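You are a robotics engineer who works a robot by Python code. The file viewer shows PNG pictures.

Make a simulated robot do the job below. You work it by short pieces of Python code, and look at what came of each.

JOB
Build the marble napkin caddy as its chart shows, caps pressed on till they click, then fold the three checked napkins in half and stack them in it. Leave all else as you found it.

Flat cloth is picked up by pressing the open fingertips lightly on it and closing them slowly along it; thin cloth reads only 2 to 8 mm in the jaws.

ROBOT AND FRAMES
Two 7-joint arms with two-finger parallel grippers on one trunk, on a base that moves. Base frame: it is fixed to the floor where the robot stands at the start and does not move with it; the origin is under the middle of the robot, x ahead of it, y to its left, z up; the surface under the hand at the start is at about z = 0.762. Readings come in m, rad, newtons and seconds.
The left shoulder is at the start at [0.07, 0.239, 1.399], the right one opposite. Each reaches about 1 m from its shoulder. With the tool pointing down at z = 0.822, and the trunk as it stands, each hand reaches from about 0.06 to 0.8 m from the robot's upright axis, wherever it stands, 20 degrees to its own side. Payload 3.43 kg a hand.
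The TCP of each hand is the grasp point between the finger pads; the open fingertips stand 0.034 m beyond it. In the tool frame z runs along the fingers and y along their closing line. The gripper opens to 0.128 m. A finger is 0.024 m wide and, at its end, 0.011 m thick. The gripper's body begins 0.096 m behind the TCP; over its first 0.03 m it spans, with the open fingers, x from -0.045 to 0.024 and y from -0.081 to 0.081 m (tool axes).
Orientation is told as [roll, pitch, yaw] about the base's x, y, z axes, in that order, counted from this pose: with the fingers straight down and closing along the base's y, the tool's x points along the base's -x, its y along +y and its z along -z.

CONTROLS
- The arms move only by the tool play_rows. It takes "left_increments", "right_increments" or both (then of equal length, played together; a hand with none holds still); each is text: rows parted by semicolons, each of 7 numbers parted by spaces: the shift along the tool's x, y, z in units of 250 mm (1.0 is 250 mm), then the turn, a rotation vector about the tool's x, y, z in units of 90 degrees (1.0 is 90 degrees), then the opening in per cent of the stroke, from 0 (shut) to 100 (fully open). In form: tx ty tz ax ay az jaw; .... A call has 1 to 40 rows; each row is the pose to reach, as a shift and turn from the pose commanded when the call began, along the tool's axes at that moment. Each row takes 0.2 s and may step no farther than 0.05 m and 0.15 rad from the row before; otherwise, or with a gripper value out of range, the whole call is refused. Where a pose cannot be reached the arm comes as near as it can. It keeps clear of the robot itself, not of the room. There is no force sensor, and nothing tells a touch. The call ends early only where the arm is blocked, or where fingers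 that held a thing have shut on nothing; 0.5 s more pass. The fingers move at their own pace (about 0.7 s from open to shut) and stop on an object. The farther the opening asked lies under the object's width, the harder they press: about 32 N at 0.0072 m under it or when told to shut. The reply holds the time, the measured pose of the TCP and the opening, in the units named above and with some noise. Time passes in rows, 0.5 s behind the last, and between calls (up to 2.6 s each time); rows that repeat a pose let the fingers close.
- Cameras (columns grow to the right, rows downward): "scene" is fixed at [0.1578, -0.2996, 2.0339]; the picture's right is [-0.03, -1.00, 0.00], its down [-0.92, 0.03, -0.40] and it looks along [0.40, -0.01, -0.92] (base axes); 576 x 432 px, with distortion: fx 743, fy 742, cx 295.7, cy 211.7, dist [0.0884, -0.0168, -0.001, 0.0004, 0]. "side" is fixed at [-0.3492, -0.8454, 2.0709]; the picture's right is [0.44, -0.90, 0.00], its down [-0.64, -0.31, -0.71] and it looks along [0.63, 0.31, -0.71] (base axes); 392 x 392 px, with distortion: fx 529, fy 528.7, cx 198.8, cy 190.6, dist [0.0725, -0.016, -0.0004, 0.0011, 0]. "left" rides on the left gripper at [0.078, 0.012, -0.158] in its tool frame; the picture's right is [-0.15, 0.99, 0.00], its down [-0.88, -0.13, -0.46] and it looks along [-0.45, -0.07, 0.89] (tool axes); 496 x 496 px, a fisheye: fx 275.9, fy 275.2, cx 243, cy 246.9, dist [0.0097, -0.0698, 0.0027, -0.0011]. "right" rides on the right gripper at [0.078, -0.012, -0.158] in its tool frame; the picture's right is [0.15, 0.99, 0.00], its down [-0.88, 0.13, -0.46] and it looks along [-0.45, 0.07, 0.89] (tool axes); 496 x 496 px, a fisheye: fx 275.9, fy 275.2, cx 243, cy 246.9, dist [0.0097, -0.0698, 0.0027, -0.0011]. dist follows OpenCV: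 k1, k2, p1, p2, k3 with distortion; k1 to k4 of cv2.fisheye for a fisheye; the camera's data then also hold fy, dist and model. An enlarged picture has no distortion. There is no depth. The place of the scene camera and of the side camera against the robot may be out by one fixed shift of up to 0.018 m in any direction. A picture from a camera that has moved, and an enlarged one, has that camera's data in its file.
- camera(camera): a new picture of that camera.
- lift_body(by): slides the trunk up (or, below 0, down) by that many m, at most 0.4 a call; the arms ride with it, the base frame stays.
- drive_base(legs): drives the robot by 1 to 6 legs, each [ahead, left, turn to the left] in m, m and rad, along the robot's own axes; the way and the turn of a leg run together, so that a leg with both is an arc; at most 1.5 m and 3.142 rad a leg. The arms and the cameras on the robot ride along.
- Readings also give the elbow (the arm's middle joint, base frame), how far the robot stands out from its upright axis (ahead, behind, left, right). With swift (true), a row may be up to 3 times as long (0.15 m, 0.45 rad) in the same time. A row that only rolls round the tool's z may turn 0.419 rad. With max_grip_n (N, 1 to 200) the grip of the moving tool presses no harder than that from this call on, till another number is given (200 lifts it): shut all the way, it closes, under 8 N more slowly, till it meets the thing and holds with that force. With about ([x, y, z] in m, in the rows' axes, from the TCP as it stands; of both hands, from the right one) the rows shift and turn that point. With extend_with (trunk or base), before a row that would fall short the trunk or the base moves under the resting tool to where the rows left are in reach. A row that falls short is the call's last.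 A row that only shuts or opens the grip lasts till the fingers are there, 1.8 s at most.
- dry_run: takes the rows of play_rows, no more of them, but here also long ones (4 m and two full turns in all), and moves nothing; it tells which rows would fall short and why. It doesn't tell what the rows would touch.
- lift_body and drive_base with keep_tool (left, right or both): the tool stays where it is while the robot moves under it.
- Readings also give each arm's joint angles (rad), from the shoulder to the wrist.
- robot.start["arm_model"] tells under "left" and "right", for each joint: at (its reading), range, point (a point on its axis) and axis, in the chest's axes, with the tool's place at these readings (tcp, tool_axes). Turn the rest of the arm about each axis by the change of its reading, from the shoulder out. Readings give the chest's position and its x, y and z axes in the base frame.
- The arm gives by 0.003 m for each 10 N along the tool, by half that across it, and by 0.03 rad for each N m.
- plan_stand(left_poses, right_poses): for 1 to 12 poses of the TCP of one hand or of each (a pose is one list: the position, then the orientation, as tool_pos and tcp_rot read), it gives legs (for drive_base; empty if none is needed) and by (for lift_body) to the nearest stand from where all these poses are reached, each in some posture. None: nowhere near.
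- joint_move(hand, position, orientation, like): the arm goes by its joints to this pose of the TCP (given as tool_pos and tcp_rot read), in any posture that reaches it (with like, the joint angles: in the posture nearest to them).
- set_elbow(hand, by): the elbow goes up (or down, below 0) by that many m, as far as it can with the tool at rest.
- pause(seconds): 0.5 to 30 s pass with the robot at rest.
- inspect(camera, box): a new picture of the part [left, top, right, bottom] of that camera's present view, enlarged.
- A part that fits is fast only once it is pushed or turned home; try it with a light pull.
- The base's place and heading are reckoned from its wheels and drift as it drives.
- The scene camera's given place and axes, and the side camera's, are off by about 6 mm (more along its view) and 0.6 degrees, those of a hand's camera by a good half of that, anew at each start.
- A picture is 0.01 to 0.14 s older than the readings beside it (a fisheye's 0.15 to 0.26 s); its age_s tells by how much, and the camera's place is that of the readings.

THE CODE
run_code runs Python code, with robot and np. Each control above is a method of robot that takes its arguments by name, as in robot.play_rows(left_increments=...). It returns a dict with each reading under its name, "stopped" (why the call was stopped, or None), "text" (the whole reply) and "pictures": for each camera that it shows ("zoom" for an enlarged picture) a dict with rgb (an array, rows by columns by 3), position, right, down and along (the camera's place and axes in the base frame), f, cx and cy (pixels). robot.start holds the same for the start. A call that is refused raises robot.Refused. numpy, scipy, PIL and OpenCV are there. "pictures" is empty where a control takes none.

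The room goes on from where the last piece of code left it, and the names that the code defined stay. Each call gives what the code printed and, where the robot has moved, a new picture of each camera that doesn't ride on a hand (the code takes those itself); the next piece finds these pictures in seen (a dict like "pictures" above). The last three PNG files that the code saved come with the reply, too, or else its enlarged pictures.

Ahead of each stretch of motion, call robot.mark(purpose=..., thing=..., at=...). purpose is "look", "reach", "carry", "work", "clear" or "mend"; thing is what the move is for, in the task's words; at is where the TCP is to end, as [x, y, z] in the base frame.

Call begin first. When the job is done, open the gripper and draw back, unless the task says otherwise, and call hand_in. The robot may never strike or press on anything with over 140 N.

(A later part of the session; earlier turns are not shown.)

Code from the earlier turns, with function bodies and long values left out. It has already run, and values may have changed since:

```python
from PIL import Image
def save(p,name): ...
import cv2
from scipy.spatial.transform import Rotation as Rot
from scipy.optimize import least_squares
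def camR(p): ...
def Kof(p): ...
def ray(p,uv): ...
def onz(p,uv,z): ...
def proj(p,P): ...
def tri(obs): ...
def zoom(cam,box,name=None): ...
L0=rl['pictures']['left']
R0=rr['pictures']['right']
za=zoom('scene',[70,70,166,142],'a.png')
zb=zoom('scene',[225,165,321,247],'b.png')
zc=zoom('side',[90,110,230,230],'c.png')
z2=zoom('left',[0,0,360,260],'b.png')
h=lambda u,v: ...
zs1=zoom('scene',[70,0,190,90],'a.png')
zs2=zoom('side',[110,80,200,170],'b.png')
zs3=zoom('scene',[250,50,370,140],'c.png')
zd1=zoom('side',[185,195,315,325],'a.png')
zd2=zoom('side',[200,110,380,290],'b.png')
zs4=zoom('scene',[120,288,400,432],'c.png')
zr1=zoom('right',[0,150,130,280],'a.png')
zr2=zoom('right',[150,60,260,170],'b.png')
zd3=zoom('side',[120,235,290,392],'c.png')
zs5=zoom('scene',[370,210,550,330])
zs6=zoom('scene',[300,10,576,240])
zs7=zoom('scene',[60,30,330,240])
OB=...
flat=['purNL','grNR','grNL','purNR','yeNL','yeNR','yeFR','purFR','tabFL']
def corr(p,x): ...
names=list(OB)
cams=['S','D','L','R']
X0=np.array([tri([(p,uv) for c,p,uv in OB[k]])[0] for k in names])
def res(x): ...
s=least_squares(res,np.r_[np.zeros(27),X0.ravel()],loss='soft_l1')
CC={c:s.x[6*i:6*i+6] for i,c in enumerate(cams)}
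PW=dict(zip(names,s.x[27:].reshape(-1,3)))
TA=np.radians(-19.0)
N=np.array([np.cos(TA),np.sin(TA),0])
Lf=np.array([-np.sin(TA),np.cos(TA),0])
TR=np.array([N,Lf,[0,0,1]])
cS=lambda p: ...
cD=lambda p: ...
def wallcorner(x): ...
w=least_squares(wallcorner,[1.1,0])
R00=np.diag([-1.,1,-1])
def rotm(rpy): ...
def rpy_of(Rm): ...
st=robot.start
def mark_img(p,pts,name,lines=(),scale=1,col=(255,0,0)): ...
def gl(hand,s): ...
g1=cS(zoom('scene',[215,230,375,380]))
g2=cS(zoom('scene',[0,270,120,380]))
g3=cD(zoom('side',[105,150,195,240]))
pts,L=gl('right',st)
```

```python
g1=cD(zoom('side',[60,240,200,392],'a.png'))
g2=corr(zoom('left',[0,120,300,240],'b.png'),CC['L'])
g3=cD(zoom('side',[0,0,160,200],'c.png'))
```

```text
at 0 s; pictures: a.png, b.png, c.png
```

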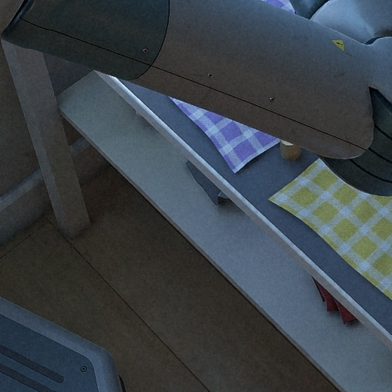

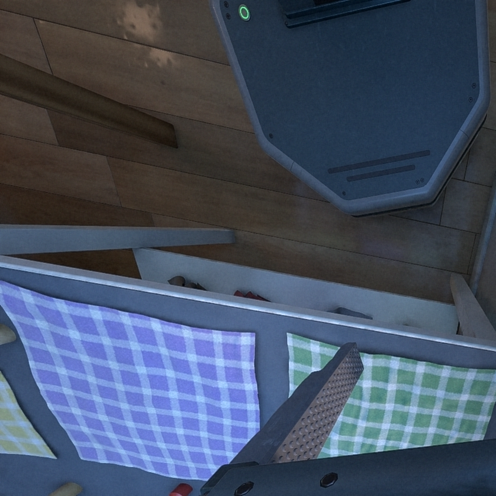

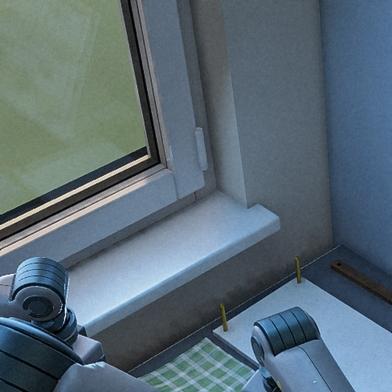

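```python
def linefit(obs):
    def f(x):
        r=[]
        for p,uv in obs:
            d=TR@ray(p,uv)[0];o=TR@p['position'];d2=d[[0,2]]/np.linalg.norm(d[[0,2]]);v=x-o[[0,2]];r.append(d2[0]*v[1]-d2[1]*v[0])
        return r
    s=least_squares(f,[0.45,0.3]);return s.x,s.fun
print('shelf',linefit([(g1,(60,111)),(g1,(335,392)),(g2,(135,248)),(g2,(455,305))]))
print('legfoot',onz(g1,[(72,237),(88,226)],0)@TR.T,onz(g2,[(235,230),(235,242),(452,273)],0)@TR.T, 'other',onz(g2,[(177,147)],0)@TR.T)
print('sill',onz(g3,[(279,216),(259,204),(247,209),(215,190),(70,268),(100,318)],0.928)@TR.T)
print('shelf items', onz(g2,[(135,248),(455,305)],0.25)@TR.T)
AM=robot.start['arm_model']
def fk(hand,q):
    m=AM[hand];Rm=np.eye(3);t=np.zeros(3);pts=[];axs=[]
    for i in range(7):
        p=np.array(m['point'][i]);a=np.array(m['axis'][i]);a=a/np.linalg.norm(a)
        pts.append(Rm@p+t);axs.append(Rm@a)
        Ri=Rot.from_rotvec(a*(q[i]-m['at'][i])).as_matrix()
        t=Rm@(p-Ri@p)+t;Rm=Rm@Ri
    T=np.array(m['tool_axes']).T
    return Rm@np.array(m['tcp'])+t,Rm@T,np.array(pts),np.array(axs)
for q4 in (0.035,0.2,0.4,0.6,0.8):
    q=np.array(AM['right']['at']);q[3]=q4;P=fk('right',q)[2];print(q4,np.linalg.norm(P[5]-P[1]))
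print(fk('right',np.zeros(7))[2])
```

```text
shelf (array([0.4839, 0.2286]), array([-0.0039,  0.0046, -0.0033,  0.0026]))
legfoot [[0.4196 0.3078 0.    ]
 [0.4511 0.3056 0.    ]] [[ 0.416  -0.4664  0.    ]
 [ 0.456  -0.4725  0.    ]
 [ 0.4176  0.3134  0.    ]] other [ 0.209  -0.6061  0.    ]
sill [[0.8742 0.3383 0.928 ]
 [0.8723 0.3926 0.928 ]
 [0.8469 0.3963 0.928 ]
 [0.8426 0.4854 0.928 ]
 [0.5245 0.4804 0.928 ]
 [0.4884 0.3347 0.928 ]]
shelf items [[ 0.4822 -0.5749  0.25  ]
 [ 0.4762  0.3203  0.25  ]]
0.035 0.7660759068960614
0.2 0.7677949228322806
0.4 0.7629778581838356
0.6 0.7506489089376203
0.8 0.7309368871433586
[[ 0.0661 -0.1621  0.0007]
 [ 0.0661 -0.2382  0.0008]
 [ 0.0665 -0.2383 -0.1277]
 [ 0.0999 -0.2385 -0.4276]
 [ 0.0677 -0.2387 -0.5354]
 [ 0.0683 -0.2389 -0.7642]
 [ 0.0685 -0.2389 -0.8193]]
at 0 s; pictures: none, as the robot has not moved
```

```python
from scipy.spatial.transform import Slerp
def T2B(p): return np.array(p,float)@TR
def B2T(p): return np.array(p,float)@TR.T
def toolR(camdir,tilt=0.,side=0.):
    "camdir: table-frame heading (deg, 0=+n, 90=+l) of tool x; tilt leans the wrist away from the camera side; side: roll about tool x"
    a=np.radians(camdir)+TA;x=np.array([np.cos(a),np.sin(a),0]);z=np.array([0,0,-1.]);y=np.cross(z,x)
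    Rm=np.c_[x,y,z]
    return Rm@Rot.from_rotvec([0,np.radians(tilt),0]).as_matrix()@Rot.from_rotvec([np.radians(side),0,0]).as_matrix()
print(toolR(90,22)[:,2]@TR.T, toolR(90,22)[:,0]@TR.T)
def rowstr(P0,Rm0,poses):
    out=[]
    for P,Rm,g in poses:
        t=Rm0.T@(P-P0)/0.25;a=Rot.from_matrix(Rm0.T@Rm).as_rotvec()/(np.pi/2)
        out.append(' '.join('%.5f'%v for v in np.r_[t,a])+' %.2f'%np.clip(g/0.128*100,0,100))
    return '; '.join(out)
CMD={hd:[np.array(st[hd+'_tool_pos']),rotm(st[hd+'_tcp_rot']),0.128] for hd in('left','right')}
Rt=toolR(67,22);Pt=PW['sp4']*[1,1,0]+[0,0,0.775]-0.034*Rt[:,2]
d=robot.dry_run(right_increments=rowstr(CMD['right'][0],CMD['right'][1],[(Pt+[0,0,.05],Rt,.05),(Pt,Rt,.05)]))
print(d)
for i in range(4):
    r=robot.camera(camera='right');print(r['pictures']['right']['position'],r['pictures']['right']['along'],r.keys())
```

```text
[ 0.      0.3746 -0.9272] [0.     0.9272 0.3746]
{'stopped': None, 'text': 'every row is in reach', 'every row is in reach': '', 'pictures': {}}
[ 0.3526 -0.3069  1.1018] [ 0.4499  0.0687 -0.8904] dict_keys(['stopped', 'text', 'taken', 'pictures'])
[ 0.3526 -0.3069  1.1018] [ 0.4499  0.0687 -0.8904] dict_keys(['stopped', 'text', 'taken', 'pictures'])
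[ 0.3526 -0.3069  1.1018] [ 0.4499  0.0687 -0.8904] dict_keys(['stopped', 'text', 'taken', 'pictures'])
[ 0.3526 -0.3069  1.1018] [ 0.4499  0.0687 -0.8904] dict_keys(['stopped', 'text', 'taken', 'pictures'])
at 0 s; pictures: scene, side
```

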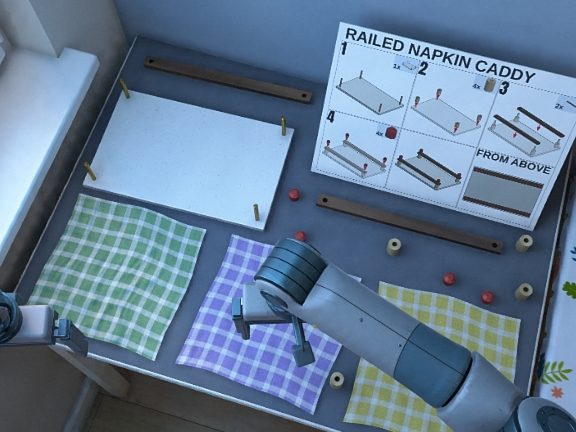

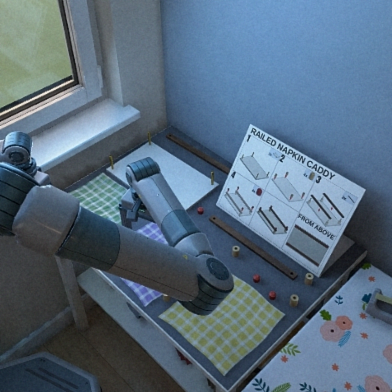

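```python
def ik(hand,q,P,Rm,it=60,w=None):
    q=np.array(q,float);lim=np.array(AM[hand]['range'])
    for k in range(it):
        p,Rc,pts,axs=fk(hand,q)
        e=np.r_[P-p,0.3*Rot.from_matrix(Rm@Rc.T).as_rotvec()]
        if np.linalg.norm(e)<1e-4:break
        J=np.vstack([np.cross(axs,p-pts).T,0.3*axs.T])
        free=np.ones(7)
        for rep in range(3):
            Jf=J*free;dq=Jf.T@np.linalg.solve(Jf@Jf.T+1e-4*np.eye(6),e)
            if np.abs(dq).max()>0.3:dq*=0.3/np.abs(dq).max()
            bad=((q+dq<lim[:,0]+.02)&(dq<0))|((q+dq>lim[:,1]-.02)&(dq>0))
            if not bad.any():break
            free[bad]=0
        q=np.clip(q+dq,lim[:,0]+.01,lim[:,1]-.01)
    return q,np.linalg.norm(e)
def chest(n0,l0,hdeg,z=1.398):
    return T2B([n0,l0,z]),Rot.from_euler('z',np.radians(hdeg)+TA).as_matrix()
def track(hand,q,ch,A,B,n=8):
    sl=Slerp([0,1],Rot.from_matrix([A[1],B[1]]));worst=0;els=[]
    for s in np.linspace(0,1,n+1)[1:]:
        P=A[0]+(B[0]-A[0])*s;Rm=sl(s).as_matrix()
        q,e=ik(hand,q,ch[1].T@(P-ch[0]),ch[1].T@Rm,20);worst=max(worst,e)
        els.append(ch[0]+ch[1]@fk(hand,q)[2][3])
    return q,worst,np.array(els)
def tipP(n,l,z,Rm): return (T2B([n,l,z])-0.034*Rm[:,2],Rm)
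def fkw(hand,q,ch):
    p,Rm,pts,_=fk(hand,q);return (ch[0]+ch[1]@p,ch[1]@Rm)
ch0=(np.array(st['chest position']),np.array(st['chest axes']).T)
print(fkw('right',st['right_joint angles'],ch0))
def simseq(stand,verbose=True):
    q=np.array(st['right_joint angles']);A=fkw('right',q,ch0)
    B=tipP(.477,-.226,.775,toolR(50,22));q,e,el=track('right',q,ch0,A,B,12);print('sp4',q,e,B2T(el[-1]))
    A=B;B=tipP(.477,-.226,.89,toolR(50,22));q,e,el=track('right',q,ch0,A,B)
    ch=chest(*stand);A=fkw('right',q,ch);print('after drive',B2T(A[0]))
    seq=[('NR',.717,-.008,.79,73,22),('sp1',.736,-.26,.775,40,22),('FR',.902,0,.79,20,22),('sp3',.722,-.496,.775,20,22),('NL',.703,.308,.79,90,22),('sp2',.812,-.48,.775,20,22),('FL',.888,.315,.79,90,22),
     ('rail1',.988,.145,.764,90,0,8),('rail1p',.895,.157,.81,90,0),('rail2',.793,-.273,.764,90,0),('rail2p',.71,.15,.81,90,0),('cap1',.786,-.057,.764,90,10),('FLc',.888,.315,.82,90,10),('cap4',.697,-.439,.764,40,10),('NLc',.703,.308,.82,90,10)]
    for s in seq:
        B=tipP(*s[1:4],toolR(*s[4:]));q,e,el=track('right',q,ch,A,B,10);A=B
        print(s[0],q.round(2),round(e,4),B2T(el[-1]).round(2))
print(toolR(90,0,8)[:,2]@TR.T)
simseq((.16,-.03,42))
```

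```text
(array([ 0.4282, -0.2944,  0.9448]), array([[-1.    ,  0.0004,  0.0015],
       [ 0.0004,  1.    , -0.0012],
       [-0.0015, -0.0012, -1.    ]]))
[-0.1392  0.     -0.9903]
sp4 [-0.4061  0.6706 -0.0473  2.0152 -2.4589  1.1269 -0.2602] 1.2340268402457066e-05 [ 0.133  -0.4877  1.0764]
after drive [ 0.6812 -0.065   0.9227]
NR [-0.24  0.66 -0.11  1.97 -2.45  1.22 -0.23] 0.0 [ 0.51 -0.39  1.06]
sp1 [-0.76  0.63  0.39  1.91 -2.37  0.94 -0.07] 0.0 [ 0.39 -0.5   1.13]
FR [ 0.11  0.5  -0.06  1.61 -2.8   1.34  0.46] 0.0 [ 0.56 -0.27  1.03]
sp3 [-1.11  0.7   0.58  1.6  -1.93  0.57 -0.2 ] 0.0001 [ 0.36 -0.56  1.23]
NL [ 0.43  0.31 -0.61  1.47 -2.54  1.31 -0.3 ] 0.0001 [ 0.59 -0.11  1.03]
sp2 [-1.    0.92  0.44  1.44 -1.83  0.53 -0.14] 0.0001 [ 0.46 -0.55  1.24]
FL [ 0.8   0.31 -0.68  0.76 -2.21  1.08 -0.73] 0.0001 [ 0.68 -0.04  1.13]
rail1 [ 1.    0.33 -0.72  0.22 -2.24  1.23 -1.05] 0.0369 [ 0.71 -0.01  1.2 ]
rail1p [ 0.74  0.5  -0.74  1.07 -2.33  1.49 -0.55] 0.0269 [ 0.7  -0.12  1.13]
rail2 [-0.27  1.28 -0.48  1.65 -2.01  0.88 -0.56] 0.0 [ 0.63 -0.47  1.26]
rail2p [ 0.46  0.53 -0.75  1.68 -2.44  1.68 -0.13] 0.0 [ 0.64 -0.18  1.07]
cap1 [ 0.07  0.95 -0.52  1.69 -2.18  1.14 -0.45] 0.0 [ 0.63 -0.38  1.14]
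FLc [ 0.91  0.24 -0.72  0.68 -2.34  1.28 -0.64] 0.0001 [0.68 0.01 1.16]
cap4 [-1.13  1.47 -0.27  1.63 -2.79  0.09  1.16] 0.0193 [ 0.63 -0.5   1.35]
NLc [ 0.66  0.34 -0.88  1.43 -2.42  1.47 -0.1 ] 0.0054 [ 0.65 -0.07  1.09]
at 0 s; pictures: none, as the robot has not moved
```

```python
def simseq(stand):
    q=np.array(st['right_joint angles']);A=fkw('right',q,ch0)
    B=tipP(.477,-.226,.775,toolR(50,22));q,e,el=track('right',q,ch0,A,B,12)
    A=B;B=tipP(.477,-.226,.89,toolR(50,22));q,e,el=track('right',q,ch0,A,B)
    ch=chest(*stand);A=fkw('right',q,ch);print('after drive',B2T(A[0]))
    seq=[('NR',.717,-.008,.79,73,22),('sp1',.736,-.26,.775,10,22),('FR',.902,0,.79,20,22),('sp3',.722,-.496,.775,-20,22),('NL',.703,.308,.79,90,22),('sp2',.812,-.48,.775,-20,22),('FL',.888,.315,.79,90,22),
     ('rail1',.988,.145,.764,92,0,-8),('rail1p',.895,.157,.81,92,0),('rail2',.793,-.273,.764,90,0),('rail2p',.71,.15,.81,90,0),('cap1',.786,-.057,.764,90,10),('FLc',.888,.315,.82,90,10),('cap4',.697,-.439,.764,0,10),('NLc',.703,.308,.82,90,10)]
    for s in seq:
        B=tipP(*s[1:4],toolR(*s[4:]));q,e,el=track('right',q,ch,A,B,10);A=B
        print(s[0],q.round(2),round(e,4),B2T(el[-1]).round(2))
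    q=np.array(st['left_joint angles']);A=fkw('left',q,ch0)
    for s in np.linspace(0,1,6):
        c=chest(stand[0]*s,stand[1]*s,19+(stand[2]-19)*s);q,e,el=track('left',q,c,A,A,1);print('L',q.round(2),B2T(el[-1]))
simseq((.16,-.02,45))
```

```text
after drive [ 0.6824 -0.0277  0.9227]
NR [-0.34  0.68 -0.03  1.99 -2.43  1.17 -0.22] 0.0 [ 0.51 -0.39  1.07]
sp1 [-0.69  0.37  0.53  2.   -2.68  1.14  0.36] 0.0 [ 0.33 -0.42  1.08]
FR [ 0.03  0.45  0.12  1.65 -2.83  1.37  0.36] 0.0 [ 0.54 -0.24  1.02]
sp3 [-0.81  0.33  0.88  1.72 -2.51  1.03  0.44] 0.0 [ 0.3  -0.45  1.11]
NL [ 0.34  0.31 -0.47  1.54 -2.59  1.36 -0.35] 0.0001 [ 0.58 -0.11  1.02]
sp2 [-0.69  0.51  0.8   1.57 -2.51  1.06  0.52] 0.0001 [ 0.39 -0.46  1.11]
FL [ 0.7   0.36 -0.51  0.89 -2.3   1.16 -0.72] 0.0001 [ 0.67 -0.04  1.11]
rail1 [ 0.76  0.48 -0.63  0.72 -2.47  1.22 -0.8 ] 0.0 [ 0.71 -0.07  1.14]
rail1p [ 0.64  0.55 -0.59  1.15 -2.39  1.53 -0.6 ] 0.0 [ 0.7  -0.12  1.12]
rail2 [-0.57  1.22 -0.14  1.65 -2.02  0.9  -0.62] 0.0 [ 0.62 -0.46  1.25]
rail2p [ 0.36  0.55 -0.61  1.74 -2.48  1.71 -0.17] 0.0 [ 0.63 -0.18  1.06]
cap1 [-0.1   0.94 -0.32  1.72 -2.19  1.16 -0.5 ] 0.0 [ 0.62 -0.38  1.14]
FLc [ 0.82  0.32 -0.61  0.83 -2.4   1.35 -0.61] 0.0001 [0.69 0.   1.14]
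cap4 [-1.08  0.69  0.54  1.74 -2.24  0.86  0.51] 0.0001 [ 0.39 -0.53  1.22]
NLc [ 0.56  0.37 -0.74  1.51 -2.49  1.53 -0.13] 0.0001 [ 0.64 -0.07  1.07]
L [ 0.36  0.36 -0.84  2.    0.54 -1.94  0.98] [0.0993 0.4225 1.0226]
L [ 0.36  0.33 -0.89  2.02  0.52 -1.95  0.96] [0.096  0.4155 1.0186]
L [ 0.35  0.32 -0.95  2.05  0.51 -1.96  0.93] [0.0922 0.4075 1.0155]
L [ 0.35  0.3  -1.    2.07  0.5  -1.97  0.9 ] [0.0878 0.3986 1.0131]
L [ 0.35  0.3  -1.05  2.1   0.49 -1.97  0.86] [0.0829 0.3886 1.0114]
L [ 0.35  0.3  -1.1   2.13  0.49 -1.97  0.82] [0.0776 0.3773 1.0106]
at 0 s; pictures: none, as the robot has not moved
```

```python
LAST=dict(st);BIAS={hd:[np.zeros(3),np.eye(3)] for hd in('left','right')}
def meas(hd,s=None):
    s=s or LAST;return np.array(s[hd+'_tool_pos']),rotm(s[hd+'_tcp_rot'])
def tipof(P,Rm):return P+0.034*Rm[:,2]
def W(p,Rm=None,g=None,v=0.2,r=0.04,base=False):
    "waypoint of the fingertip centre (table frame unless base)"
    return dict(p=np.array(p,float) if base else T2B(p),R=Rm,g=g,v=v,r=r)
def dense(hd,wps,M=40):
    P0=CMD[hd][0]+BIAS[hd][0];Rm0=BIAS[hd][1]@CMD[hd][1]
    ps=[tipof(P0,Rm0)]+[w['p'] for w in wps];n=len(wps)
    L=np.array([max(np.linalg.norm(ps[i+1]-ps[i]),1e-4) for i in range(n)]);S=np.r_[0,np.cumsum(L)]
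    u=np.linspace(0,n,n*M+1);s=np.interp(u,np.arange(n+1),S)
    P=np.array([np.interp(s,S,np.array(ps)[:,k]) for k in range(3)]).T
    for i in range(1,n):
        r=min(wps[i-1]['r'],0.5*L[i-1] if i>1 else 0.8*L[i-1],0.5*L[i] if i<n-1 else 0.8*L[i])
        if r<1e-4:continue
        a=ps[i]+(ps[i-1]-ps[i])/L[i-1]*r;b=ps[i]+(ps[i+1]-ps[i])/L[i]*r
        m=np.abs(s-S[i])<r;t=((s[m]-S[i]+r)/(2*r))[:,None];P[m]=(1-t)**2*a+2*t*(1-t)*ps[i]+t*t*b
    kr=[0]+[i+1 for i,w in enumerate(wps) if w['R'] is not None];Rs=[Rm0]+[w['R'] for w in wps if w['R'] is not None]
    if kr[-1]!=n:kr.append(n);Rs.append(Rs[-1])
    Rr=Slerp(S[kr],Rot.from_matrix(Rs))(np.clip(s,0,S[-1]))
    kg=[0]+[i+1 for i,w in enumerate(wps) if w['g'] is not None];gs=[CMD[hd][2]]+[w['g'] for w in wps if w['g'] is not None]
    G=np.interp(s,S[kg],gs);V=np.repeat([w['v'] for w in wps],M)
    return P,Rr,G,V
def plan(paths,wmax=0.62,acc=0.5):
    D={hd:dense(hd,w) for hd,w in paths.items()};K=max(len(d[0]) for d in D.values())
    idx={hd:np.linspace(0,len(d[0])-1,K) for hd,d in D.items()};dt=np.zeros(K-1)
    for hd,(P,Rr,G,V) in D.items():
        Pt=P-0.034*Rr.as_matrix()[:,:,2]
        dl=np.maximum(np.linalg.norm(np.diff(P,axis=0),axis=1),np.linalg.norm(np.diff(Pt,axis=0),axis=1));da=(Rr[:-1].inv()*Rr[1:]).magnitude()
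        dl2=np.maximum(dl,da*0.25)+1e-7;vm=dl2/np.maximum(np.maximum(dl/V,da/wmax),1e-7)
        vn=np.r_[0,np.minimum(vm[1:],vm[:-1]),0]
        for i in range(len(dl)):vn[i+1]=min(vn[i+1],np.sqrt(vn[i]**2+2*acc*dl2[i]))
        for i in range(len(dl))[::-1]:vn[i]=min(vn[i],np.sqrt(vn[i+1]**2+2*acc*dl2[i]))
        t=np.r_[0,np.cumsum(2*dl2/(vn[1:]+vn[:-1]+1e-9))]
        dt=np.maximum(dt,np.diff(np.interp(idx[hd],np.arange(len(t)),t)))
    T=np.r_[0,np.cumsum(dt)];nr=max(1,int(np.ceil(T[-1]/0.2)));kk=np.interp(np.linspace(0,T[-1],nr+1)[1:],T,np.arange(K));out={}
    for hd,(P,Rr,G,V) in D.items():
        ii=np.interp(kk,np.arange(K),idx[hd]);ar=np.arange(len(P));Rk=Slerp(ar,Rr)(np.clip(ii,0,ar[-1])).as_matrix()
        Pk=np.array([np.interp(ii,ar,P[:,k]) for k in range(3)]).T;Gk=np.interp(ii,ar,G)
        out[hd]=[(p-0.034*Rm[:,2]-BIAS[hd][0],BIAS[hd][1].T@Rm,g) for p,Rm,g in zip(Pk,Rk,Gk)]
    return out
def args(rows): return {hd+'_increments':rowstr(CMD[hd][0],CMD[hd][1],r) for hd,r in rows.items()}
def report(hands=('left','right')):
    for hd in hands:
        P,Rm=meas(hd);e=P-CMD[hd][0];er=Rot.from_matrix(Rm@CMD[hd][1].T).as_rotvec()
        print(hd,'tip',B2T(tipof(P,Rm)),'w',LAST[hd+'_gripper_width'],'err mm',(B2T(e)*1000).round(1),'mrad',(B2T(er)*1000).round(1),'q',np.round(LAST[hd+'_joint angles'],2),'elb',B2T(LAST[hd+'_elbow']).round(3))
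    print('t',LAST['t'],'chest',LAST['chest position'],'stopped',LAST['stopped'])
def play(rows,free=True,quiet=False,**kw):
    global LAST
    n=len(next(iter(rows.values())))
    for a in range(0,n,40):
        part={hd:r[a:a+40] for hd,r in rows.items()}
        r=robot.play_rows(**args(part),**kw);LAST=r
        for hd in part:CMD[hd]=list(part[hd][-1])
        if r['stopped']:print('STOPPED',r['text']);break
    if free and not r['stopped']:
        for hd in rows:
            P,Rm=meas(hd);BIAS[hd]=[P-CMD[hd][0],Rm@CMD[hd][1].T]
    if not quiet:report(rows.keys())
    return r
def dry(rows):
    n=len(next(iter(rows.values())));ii=np.unique(np.linspace(0,n-1,min(n,40)).round().astype(int))
    t=robot.dry_run(**args({hd:[r[i] for i in ii] for hd,r in rows.items()}))['text'];print(n,'rows:',t);return t.startswith('every row')
def go(right=None,left=None,free=True,check=True,quiet=False,pk={},**kw):
    rows=plan({hd:w for hd,w in(('left',left),('right',right)) if w},**pk)
    if check and not dry(rows):raise Exception('not in reach')
    return play(rows,free,quiet,**kw)
def mark(purpose,thing,tip,Rm):robot.mark(purpose=purpose,thing=thing,at=[round(float(x),4) for x in T2B(tip)-0.034*Rm[:,2]])
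Rs=toolR(64,22)
paths={'right':[W([.477,-.226,.83],Rs,0.05)],'left':[W([0.32,0.0,0.85],None,None,base=True)]}
rows=plan(paths);dry(rows)
q=np.array(st['left_joint angles'])
for P,Rm,g in rows['left'][::4]+rows['left'][-1:]:
    q,e=ik('left',q,ch0[1].T@(P-ch0[0]),ch0[1].T@Rm);print(q.round(2),ch0[0]+ch0[1]@fk('left',q)[2][3])
print([B2T(r[0]).round(3).tolist() for r in rows['right'][::4]], rpy_of(rows['right'][10][1]))
```

```text
21 rows: every row is in reach
[ 0.36  0.35 -0.84  2.    0.54 -1.94  0.99] [0.2337 0.3644 1.0216]
[ 0.34  0.32 -0.87  2.03  0.5  -1.97  1.03] [0.2261 0.3502 1.014 ]
[ 0.35  0.31 -0.96  2.06  0.51 -1.97  1.13] [0.231  0.3448 1.0145]
[ 0.37  0.29 -1.06  2.08  0.51 -1.97  1.23] [0.2374 0.3365 1.015 ]
[ 0.4   0.27 -1.15  2.09  0.52 -1.97  1.33] [0.2447 0.3253 1.0156]
[ 0.42  0.25 -1.22  2.1   0.52 -1.97  1.4 ] [0.2508 0.3142 1.0161]
[ 0.42  0.25 -1.22  2.1   0.52 -1.97  1.4 ] [0.2508 0.3142 1.0161]
[[0.503, -0.141, 0.942], [0.5, -0.161, 0.926], [0.494, -0.182, 0.909], [0.487, -0.203, 0.892], [0.478, -0.223, 0.875], [0.471, -0.237, 0.862]] [ 0.1302  0.2039 -1.2131]
at 0 s; pictures: scene, side
```

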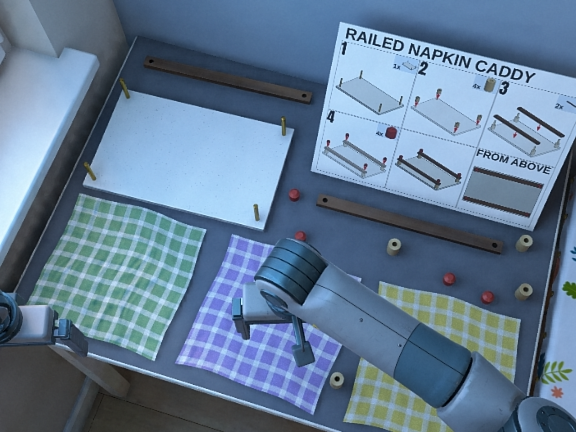

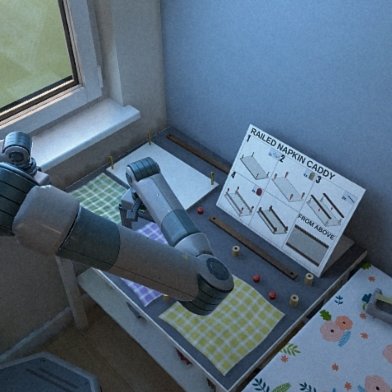

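```python
def selfmotion(hand,q,P,Rm,ch,steps=12,d=0.1):
    out=[]
    for sg in(1,-1):
        qq,e=ik(hand,q,ch[1].T@(P-ch[0]),ch[1].T@Rm);prev=None
        for k in range(steps):
            p,Rc,pts,axs=fk(hand,qq);J=np.vstack([np.cross(axs,p-pts).T,axs.T]);nv=np.linalg.svd(J)[2][-1]
            nv=nv*sg*np.sign(nv[1]) if prev is None else nv*np.sign(nv@prev);prev=nv
            qq,e=ik(hand,qq+d*nv,ch[1].T@(P-ch[0]),ch[1].T@Rm)
            out.append((sg*(k+1),qq.copy(),ch[0]+ch[1]@fk(hand,qq)[2][3],e))
    return sorted(out,key=lambda x:x[0])
for tip,Rm in (([0.32,0,0.85],R00),([0.36,0.0,0.84],rotm([0,-0.4,0])),([0.33,0.04,0.82],rotm([0,-0.3,0]))):
    q=np.array(st['left_joint angles']);A=fkw('left',q,ch0);B=(np.array(tip)-0.034*Rm[:,2],Rm)
    q,e,el=track('left',q,ch0,A,B);print(tip,Rm[:,2],q.round(2),el[-1])
    for k,qq,el,e in selfmotion('left',q,B[0],B[1],ch0,8,0.15)[:10:2]:print('  ',k,qq.round(2),el,round(e,4))
```

```text
[0.32, 0, 0.85] [ 0.  0. -1.] [ 0.4   0.24 -1.21  2.1   0.51 -1.97  1.39] [0.2472 0.3128 1.0142]
   -8 [ 0.37  0.23 -1.17  2.1   0.47 -2.    1.35] [0.2348 0.3074 1.0077] 0.0
   -6 [ 0.37  0.23 -1.17  2.1   0.47 -2.    1.35] [0.2348 0.3074 1.0077] 0.0
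   -4 [ 0.37  0.23 -1.17  2.1   0.47 -2.    1.35] [0.2348 0.3074 1.0077] 0.0
   -2 [ 0.37  0.23 -1.17  2.1   0.47 -2.    1.35] [0.2349 0.3074 1.0078] 0.0
   1 [ 0.47  0.26 -1.28  2.1   0.57 -1.93  1.47] [0.27   0.3213 1.0273] 0.0
[0.36, 0.0, 0.84] [ 0.3894  0.     -0.9211] [ 0.21  0.24 -1.22  2.14 -0.1  -1.85  1.2 ] [0.1698 0.311  0.9869]
   -8 [-0.28 -0.13 -0.66  2.14 -0.48 -1.62  0.47] [-0.0216  0.1652  0.9855] 0.0
   -6 [-0.17 -0.01 -0.79  2.14 -0.4  -1.71  0.65] [0.0199 0.2138 0.9727] 0.0
   -4 [-0.05  0.1  -0.93  2.14 -0.31 -1.77  0.83] [0.0673 0.2548 0.9693] 0.0
   -2 [ 0.08  0.18 -1.07  2.14 -0.21 -1.82  1.02] [0.1179 0.2873 0.9744] 0.0
   1 [ 0.28  0.26 -1.29  2.14 -0.05 -1.85  1.29] [0.1956 0.3196 0.9957] 0.0
[0.33, 0.04, 0.82] [ 0.2955  0.     -0.9553] [ 0.15  0.33 -1.16  2.18 -0.01 -1.82  1.18] [0.1435 0.3485 0.9896]
   -8 [-0.32 -0.07 -0.59  2.18 -0.38 -1.67  0.43] [-0.0379  0.1911  0.9856] 0.0
   -6 [-0.22  0.06 -0.72  2.18 -0.3  -1.74  0.62] [-0.      0.2427  0.9748] 0.0
   -4 [-0.11  0.17 -0.86  2.18 -0.21 -1.78  0.81] [0.0444 0.2867 0.9724] 0.0
   -2 [ 0.01  0.26 -1.    2.18 -0.11 -1.81  0.99] [0.093  0.3221 0.9776] 0.0
   1 [ 0.22  0.35 -1.24  2.18  0.04 -1.82  1.27] [0.169  0.3583 0.9978] 0.0
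at 0 s; pictures: none, as the robot has not moved
```

```python
mark('reach','spacer',[.477,-.226,.775],Rs)
r=go(right=[W([.477,-.226,.825],Rs,0.05)],left=[W([0.35,-0.01,0.845],rotm([0,-0.42,0]),0.128,base=True)])
print(r['text'])
def hc(hd='right',name=None):
    p=robot.camera(camera=hd)['pictures'][hd]
    if name:Image.fromarray(p['rgb']).resize((992,992),Image.LANCZOS).save(name)
    return p
H1=hc('right','a.png')
def zat(cam,p,P,half,name=None):
    u,v=proj(p,P);Hh,Ww=p['rgb'].shape[:2];hx=half;hy=half*Hh/Ww
    u=np.clip(u,hx,Ww-hx);v=np.clip(v,hy,Hh-hy)
    return zoom(cam,[round(u-hx),round(v-hy),round(u+hx),round(v+hy)],name)
Z1=zat('right',H1,PW['sp4'],60,'b.png');print(proj(Z1,PW['sp4']),Z1['f'])
```

```text
21 rows: every row is in reach
STOPPED t: 5.5
left_tool_pos: [0.3564, 0.0095, 0.8775]
left_tcp_rot: [0.017, -0.384, -0.004]
left_gripper_width: 0.128
left_joint angles: [0.332, 0.283, -1.307, 2.154, 0.017, -1.88, 1.319]
left_elbow: [0.215, 0.329, 1.005]
right_tool_pos: [0.3773, -0.3697, 0.8671]
right_tcp_rot: [0.045, 0.354, -2.054]
right_gripper_width: 0.0521
right_joint angles: [-0.295, 0.927, -0.175, 2.091, -2.197, 1.171, -0.607]
right_elbow: [0.025, -0.579, 1.14]
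left joints allow a turn about the tool's z of: [5.76, -2.269]
right joints allow a turn about the tool's z of: [4.538, -2.793]
trunk travel left (down, up): [-0.879, 0.061]
robot x, y, heading: [-0.0027, 0.0029, 0.0]
stands out: [0.42, 0.3, 0.4, 0.67]
chest position: [0.0033, -0.0021, 1.3989]
chest axes: [[1.0, 0.0003, -0.0024], [-0.0003, 1.0, 0.0014], [0.0024, -0.0014, 1.0]]
stopped in row 20 (left hand): the arm was blocked; the commanded pose is now the measured one
left tip [0.3458 0.1297 0.846 ] w 0.128 err mm [12.8 25.   1.5] mrad [ 3.2 39.1  2.7] q [ 0.33  0.28 -1.31  2.15  0.02 -1.88  1.32] elb [0.096 0.381 1.005]
right tip [ 0.4804 -0.2153  0.8352] w 0.0521 err mm [ 5.7 10.7 10.6] mrad [-41.3 -31.2 285.9] q [-0.3   0.93 -0.18  2.09 -2.2   1.17 -0.61] elb [ 0.212 -0.539  1.14 ]
t 5.5 chest [0.0033, -0.0021, 1.3989] stopped stopped in row 20 (left hand): the arm was blocked; the commanded pose is now the measured one
t: 5.5
left_tool_pos: [0.3564, 0.0095, 0.8775]
left_tcp_rot: [0.017, -0.384, -0.004]
left_gripper_width: 0.128
left_joint angles: [0.332, 0.283, -1.307, 2.154, 0.017, -1.88, 1.319]
left_elbow: [0.215, 0.329, 1.005]
right_tool_pos: [0.3773, -0.3697, 0.8671]
right_tcp_rot: [0.045, 0.354, -2.054]
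right_gripper_width: 0.0521
right_joint angles: [-0.295, 0.927, -0.175, 2.091, -2.197, 1.171, -0.607]
right_elbow: [0.025, -0.579, 1.14]
left joints allow a turn about the tool's z of: [5.76, -2.269]
right joints allow a turn about the tool's z of: [4.538, -2.793]
trunk travel left (down, up): [-0.879, 0.061]
robot x, y, heading: [-0.0027, 0.0029, 0.0]
stands out: [0.42, 0.3, 0.4, 0.67]
chest position: [0.0033, -0.0021, 1.3989]
chest axes: [[1.0, 0.0003, -0.0024], [-0.0003, 1.0, 0.0014], [0.0024, -0.0014, 1.0]]
stopped in row 20 (left hand): the arm was blocked; the commanded pose is now the measured one
[250.9193 250.5934] 1093.7
at 6 s; pictures: scene, side, a.png, b.png
```

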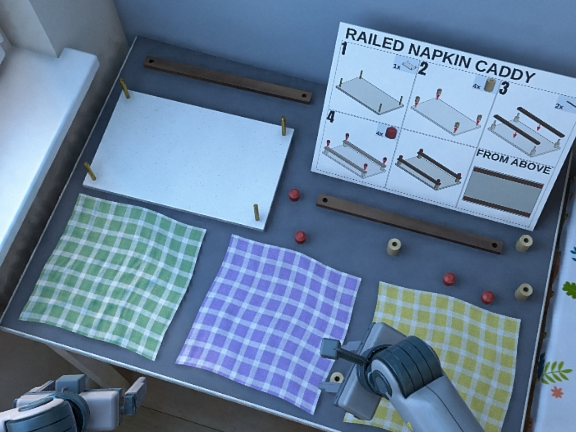

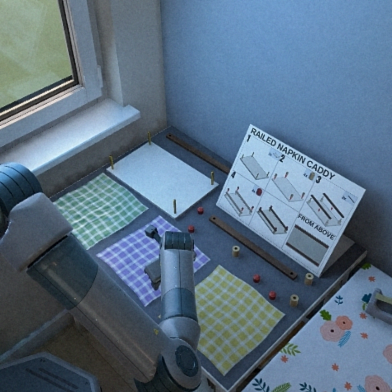

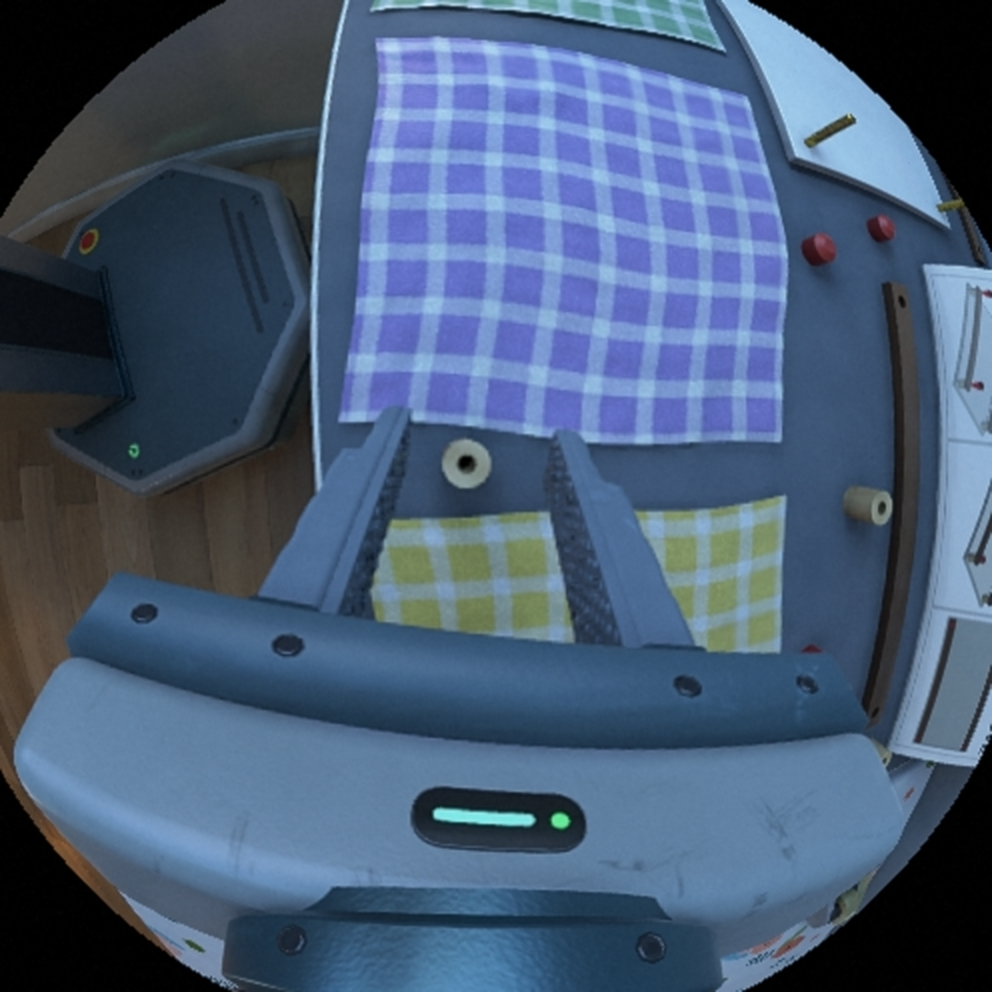

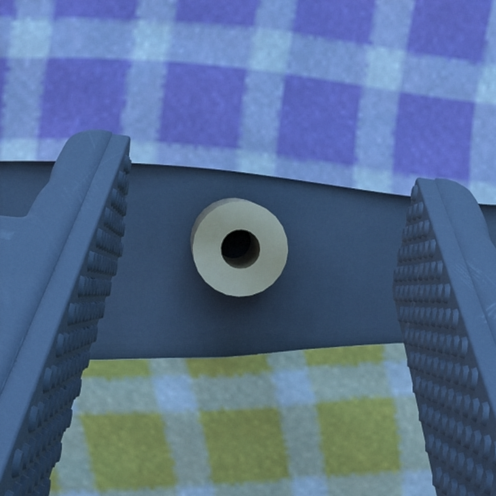

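```python
def sync(hands=('left','right')):
    for hd in hands:
        P,Rm=meas(hd);CMD[hd][0]=P;CMD[hd][1]=Rm;BIAS[hd]=[np.zeros(3),np.eye(3)]
sync();CMD['right'][2]=0.052
L1=hc('left','a.png')
zoom('side',[0,130,220,350],'b.png');zoom('scene',[0,320,180,432],'c.png')
```

```text
at 6 s; pictures: a.png, b.png, c.png
```

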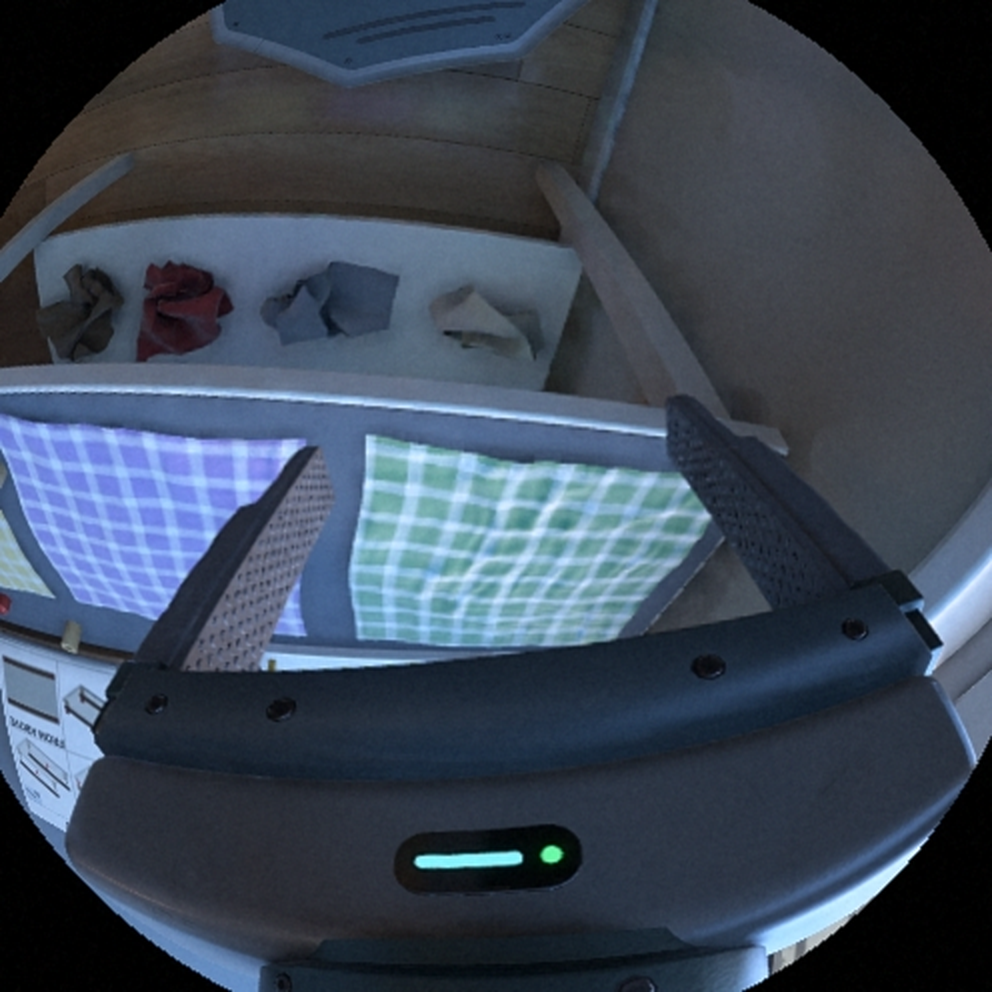

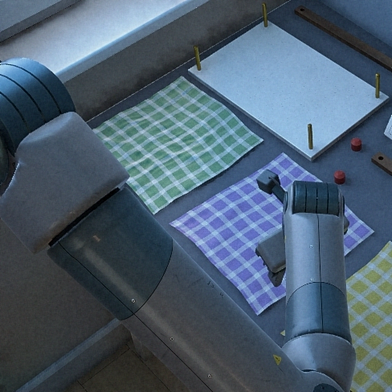

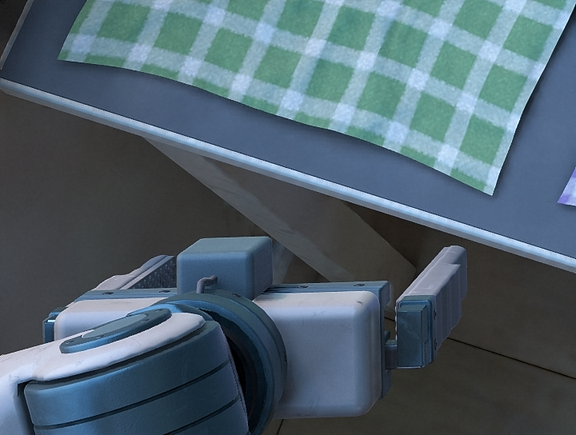

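```python
def chn(s=None):
    s=s or LAST;return (np.array(s['chest position']),np.array(s['chest axes']).T)
def swivel(hand,q):
    pts=fk(hand,q)[2];s,e,w=pts[1],pts[3],pts[5];a=(w-s)/np.linalg.norm(w-s);u=np.array([0,0,-1.]);u-=a*(u@a);u/=np.linalg.norm(u);v=np.cross(a,u)
    return np.degrees(np.arctan2((e-s)@v,(e-s)@u))
for hd in('left','right'):
    q=np.array(st[hd+'_joint angles']);A=fkw(hd,q,ch0);B=fkw(hd,LAST[hd+'_joint angles'],ch0)
    qq,e,el=track(hd,q,ch0,A,B,15);print(hd,qq.round(2),np.round(LAST[hd+'_joint angles'],2),el[-1],LAST[hd+'_elbow'],swivel(hd,q),swivel(hd,qq),swivel(hd,LAST[hd+'_joint angles']))
for tip,pt in(([.42,.0,.92],-.2),([.42,-.02,.97],-.2),([.40,0.0,.95],-.38),([.45,0.0,.95],-.38)):
    q=np.array(LAST['left_joint angles']);A=fkw('left',q,ch0);Rm=rotm([0,pt,0]);B=(np.array(tip)-0.034*Rm[:,2],Rm)
    qq,e,el=track('left',q,ch0,A,B,10);print(tip,qq.round(2),el[-1],el[:,2].min(),'l after',-0.02+.707*(el[-1][0]+el[-1][1]))
def ell(p,uv,r,inside='dark',n=48,span=0.35,chan=None,show=None,arc=(0,360)):
    "refine an ellipse edge near circle (uv,r)"
    g=p['rgb'].astype(np.float32);g=g.mean(2) if chan is None else g@np.array(chan,np.float32);g=cv2.GaussianBlur(g,(0,0),0.9)
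    c=np.array(uv,float);pts=[]
    for a in np.radians(np.linspace(*arc,n,endpoint=False)):
        rr=np.arange(r*(1-span),r*(1+span),0.25);xy=(c+np.outer(rr,[np.cos(a),np.sin(a)])).astype(np.float32)
        v=cv2.remap(g,xy[:,:1].copy(),xy[:,1:].copy(),cv2.INTER_CUBIC).ravel();d=np.gradient(cv2.GaussianBlur(v[:,None],(0,0),2).ravel())*(1 if inside=='dark' else -1)
        pts.append(xy[np.argmax(d)])
    pts=np.array(pts);return pts
def circ3(p,pts,z):
    X=onz(p,pts,z)[:,:2];c0=X.mean(0)
    s=least_squares(lambda x:np.linalg.norm(X-x[:2],axis=1)-x[2],np.r_[c0,np.linalg.norm(X-c0,axis=1).mean()],loss='cauchy',f_scale=0.0002)
    return np.r_[s.x[:2],z],s.x[2],np.median(np.abs(s.fun))
pts=ell(Z1,(240,248),48,'bright',span=.15);c,rad,e=circ3(Z1,pts,0.792);print(B2T(c),rad,e)
pts=ell(Z1,(240,248),19,'dark',span=.2);c,rad,e=circ3(Z1,pts,0.792);print(B2T(c),rad,e)
print(B2T(onz(zr2,(200.5,359),0.792)))
```

```text
left [ 0.23  0.25 -1.2   2.15 -0.06 -1.88  1.19] [ 0.33  0.28 -1.31  2.15  0.02 -1.88  1.32] [0.1781 0.3163 0.99  ] [0.215, 0.329, 1.005] 36.603021748783924 25.234046951241066 32.855958330494445
right [-0.3   0.92 -0.17  2.09 -2.2   1.17 -0.61] [-0.3   0.93 -0.18  2.09 -2.2   1.17 -0.61] [ 0.0241 -0.5779  1.1378] [0.025, -0.579, 1.14] -69.43015820982748 -76.36224270130255 -76.6161715714161
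[0.42, 0.0, 0.92] [ 0.65  0.25 -1.25  2.12  0.56 -1.97  1.46] [0.3349 0.3163 1.0693] 1.0058301138759294 l after 0.440415104482655
[0.42, -0.02, 0.97] [ 0.86  0.21 -1.36  2.16  0.76 -1.98  1.67] [0.3961 0.2986 1.1253] 1.0058405555627208 l after 0.47115374056000875
[0.4, 0.0, 0.95] [ 0.85  0.26 -1.56  2.28  0.52 -1.98  1.78] [0.3865 0.3163 1.1185] 1.0053146299956701 l after 0.4769066734338319
[0.45, 0.0, 0.95] [ 0.73  0.26 -1.34  2.18  0.44 -1.98  1.51] [0.358  0.3194 1.09  ] 1.0063569121425378 l after 0.4588813180523205
[ 0.4746 -0.2253  0.792 ] 0.01094333514538633 3.2876208398907765e-05
[ 0.4746 -0.2254  0.792 ] 0.004450331132314084 1.610923264700262e-05
[ 0.4775 -0.2265  0.792 ]
at 6 s; pictures: none, as the robot has not moved
```

```python
def simseq(stand,cd0=54):
    q=np.array(LAST['right_joint angles']);A=fkw('right',q,ch0)
    B=tipP(.477,-.226,.775,toolR(cd0,22));q,e,el=track('right',q,ch0,A,B,12)
    A=B;B=tipP(.477,-.226,.89,toolR(cd0,22));q,e,el=track('right',q,ch0,A,B)
    ch=chest(*stand);A=fkw('right',q,ch);print('after drive',B2T(A[0]))
    seq=[('NR',.717,-.008,.79,90,22),('sp1',.736,-.26,.775,10,22),('FR',.902,0,.79,20,22),('sp3',.722,-.496,.775,-20,22),('NL',.703,.308,.79,90,22),('sp2',.812,-.48,.775,-20,22),('FL',.888,.315,.79,90,22),
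     ('rail1',.988,.145,.764,92,0,-8),('rail1p',.895,.157,.81,92,0),('rail2',.793,-.273,.764,90,0),('rail2p',.71,.15,.81,90,0),('cap1',.786,-.057,.764,90,10),('FLc',.888,.315,.82,90,10),('cap4',.697,-.439,.764,0,10),('NLc',.703,.308,.82,90,10)]
    for s in seq:
        B=tipP(*s[1:4],toolR(*s[4:]));q,e,el=track('right',q,ch,A,B,10);A=B
        print(s[0],q.round(2),round(e,4),B2T(el[-1]).round(2),el[:,2].min().round(2))
    q=np.array(LAST['left_joint angles']);A=fkw('left',q,ch0);B=(A[0]+[0,-0.0,0.025],A[1]);q,e,el=track('left',q,ch0,A,B);print('L',q,el[-1])
    p,Rm,pts,_=fk('left',q);print(B2T(ch[0]+pts[[1,3,5]]@ch[1].T),B2T(ch[0]+ch[1]@p))
simseq((.16,-.11,57))
```

```text
after drive [ 0.6734 -0.0089  0.9227]
NR [-0.39  0.78 -0.02  1.96 -2.32  1.09 -0.33] 0.0 [ 0.6  -0.42  1.1 ] 1.1
sp1 [-0.73  0.24  0.58  2.07 -2.78  1.17  0.5 ] 0.0 [ 0.36 -0.46  1.07] 1.07
FR [-0.04  0.49  0.19  1.67 -2.84  1.38  0.53] 0.0 [ 0.58 -0.28  1.02] 1.02
sp3 [-0.93  0.19  0.87  1.84 -2.6   1.    0.68] 0.0 [ 0.31 -0.51  1.13] 1.02
NL [ 0.36  0.37 -0.41  1.48 -2.58  1.31 -0.24] 0.0001 [ 0.61 -0.12  1.03] 1.01
sp2 [-0.85  0.39  0.83  1.7  -2.57  1.04  0.75] 0.0001 [ 0.4  -0.52  1.13] 1.02
FL [ 0.7   0.46 -0.48  0.83 -2.26  1.1  -0.65] 0.0001 [ 0.69 -0.05  1.12] 1.07
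rail1 [ 0.73  0.59 -0.6   0.7  -2.41  1.21 -0.7 ] 0.0 [ 0.73 -0.08  1.14] 1.12
rail1p [ 0.61  0.66 -0.56  1.13 -2.32  1.49 -0.49] 0.0 [ 0.73 -0.13  1.13] 1.13
rail2 [-0.86  1.29 -0.06  1.74 -2.06  0.72 -0.3 ] 0.0 [ 0.7  -0.47  1.3 ] 1.12
rail2p [ 0.36  0.63 -0.58  1.7  -2.43  1.66 -0.03] 0.0 [ 0.68 -0.19  1.07] 1.07
cap1 [-0.23  1.01 -0.28  1.76 -2.2   1.05 -0.27] 0.0 [ 0.69 -0.4   1.16] 1.08
FLc [ 0.84  0.42 -0.58  0.74 -2.35  1.29 -0.56] 0.0001 [ 0.7  -0.    1.15] 1.1
cap4 [-1.08  0.42  0.65  1.86 -2.37  0.97  0.57] 0.0 [ 0.38 -0.56  1.2 ] 1.1
NLc [ 0.54  0.4  -0.58  1.42 -2.52  1.53 -0.11] 0.0001 [ 0.65 -0.07  1.07] 1.04
L [ 0.3498  0.2672 -1.2919  2.209   0.0359 -1.955   1.3112] [0.2228 0.3223 1.0057]
[[-0.0059  0.0765  1.3983]
 [ 0.0088  0.2505  1.0059]
 [ 0.2957  0.1146  1.1224]] [0.3419 0.1915 0.9041]
at 6 s; pictures: none, as the robot has not moved
```

```python
robot.mark(purpose='mend',thing='left elbow off the window sill',at=[float(x) for x in LAST['left_tool_pos']])
LAST=robot.set_elbow(hand='left',by=0.018);report()
Rs=toolR(76,22)
def xdir(Rm):
    v=B2T(Rm[:,0])*[1,1,0];return v/np.linalg.norm(v)
tp=np.array([.4755,-.2256,.773])+0.003*xdir(Rs)
mark('reach','spacer',tp,Rs)
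go(right=[W(tp+[0,0,.03],Rs,0.044,v=.1),W(tp,None,0.040,v=.08)])
H2=hc('right');Z2=zat('right',H2,PW['sp4'],60,'a.png')
def grip(g,hd='right',n=1,free=False,**kw):
    return play({hd:[(CMD[hd][0],CMD[hd][1],g)]*n},free=free,**kw)
```

```text
left tip [0.3461 0.1297 0.8468] w 0.128 err mm [0.3 0.  0.8] mrad [ 1.5 -1.6  0.4] q [ 0.41  0.3  -1.4   2.15  0.08 -1.88  1.42] elb [0.122 0.396 1.018]
right tip [ 0.4801 -0.2153  0.835 ] w 0.0521 err mm [-0.3 -0.  -0.2] mrad [0. 0. 0.] q [-0.3   0.93 -0.18  2.09 -2.2   1.17 -0.61] elb [ 0.212 -0.539  1.139]
t 6.3 chest [0.0032, -0.002, 1.3988] stopped None
5 rows: every row is in reach
right tip [ 0.475  -0.222   0.7735] w 0.0399 err mm [-1.4  0.6  0.5] mrad [ 3.2 -3.7 -2.4] q [-0.31  0.85 -0.2   1.93 -2.2   1.05 -0.67] elb [ 0.193 -0.523  1.116]
t 8.3 chest [0.0025, -0.002, 1.3988] stopped None
at 8 s; pictures: scene, side, a.png
```

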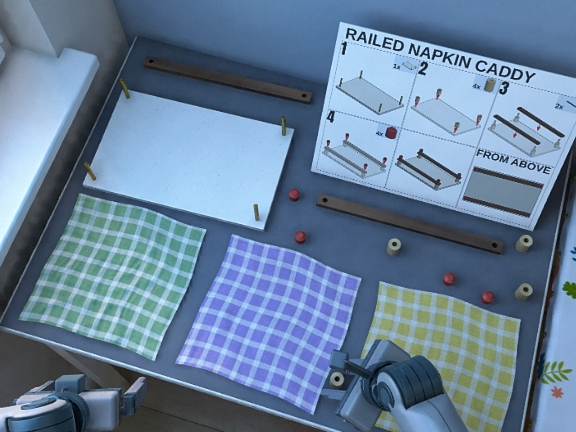

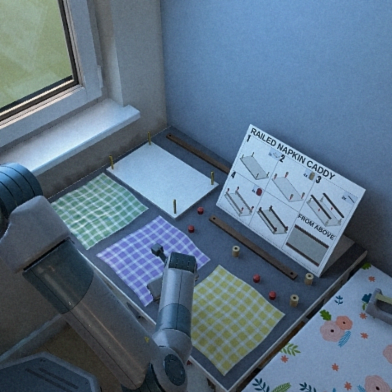

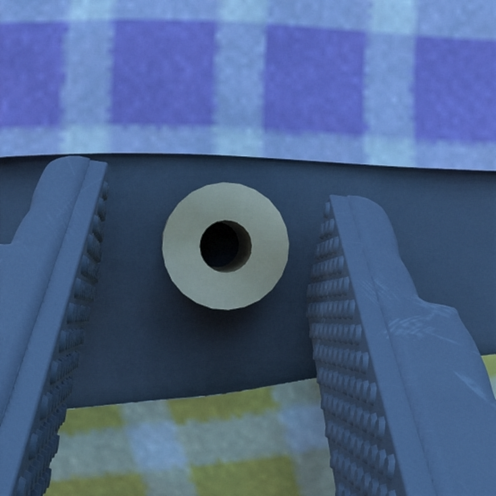

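```python
P,Rm=CMD['right'][:2];P2=P+0.0025*Rm[:,1]
play({'right':[(P2,Rm,0.03),(P2,Rm,0.01),(P2,Rm,0.01),(P2,Rm,0.01)]})
H3=hc('right');Z3=zat('right',H3,PW['sp4'],60,'a.png');S3=dict(LAST)
mark('carry','spacer',[.477,-.222,.885],Rs)
tpn=B2T(tipof(*meas('right')))
go(right=[W(tpn+[0,0,.11],None,None)])
H4=hc('right','c.png');Z4=zoom('right',[179,171,299,291],'b.png');S4=dict(LAST)
```

```text
right tip [ 0.477  -0.2222  0.7734] w 0.0205 err mm [-1.8  1.   0.4] mrad [ 3.5 -2.8 -2. ] q [-0.31  0.85 -0.2   1.92 -2.19  1.06 -0.67] elb [ 0.194 -0.522  1.116]
t 9.3 chest [0.0026, -0.002, 1.3988] stopped None
5 rows: every row is in reach
right tip [ 0.4768 -0.2228  0.8837] w 0.0205 err mm [-2.   0.4  0.7] mrad [ 3.5 -2.8 -2. ] q [-0.36  1.   -0.06  2.18 -2.09  1.19 -0.5 ] elb [ 0.212 -0.56   1.168]
t 10.9 chest [0.0026, -0.0021, 1.3993] stopped None
at 11 s; pictures: scene, side, a.png, c.png, b.png
```

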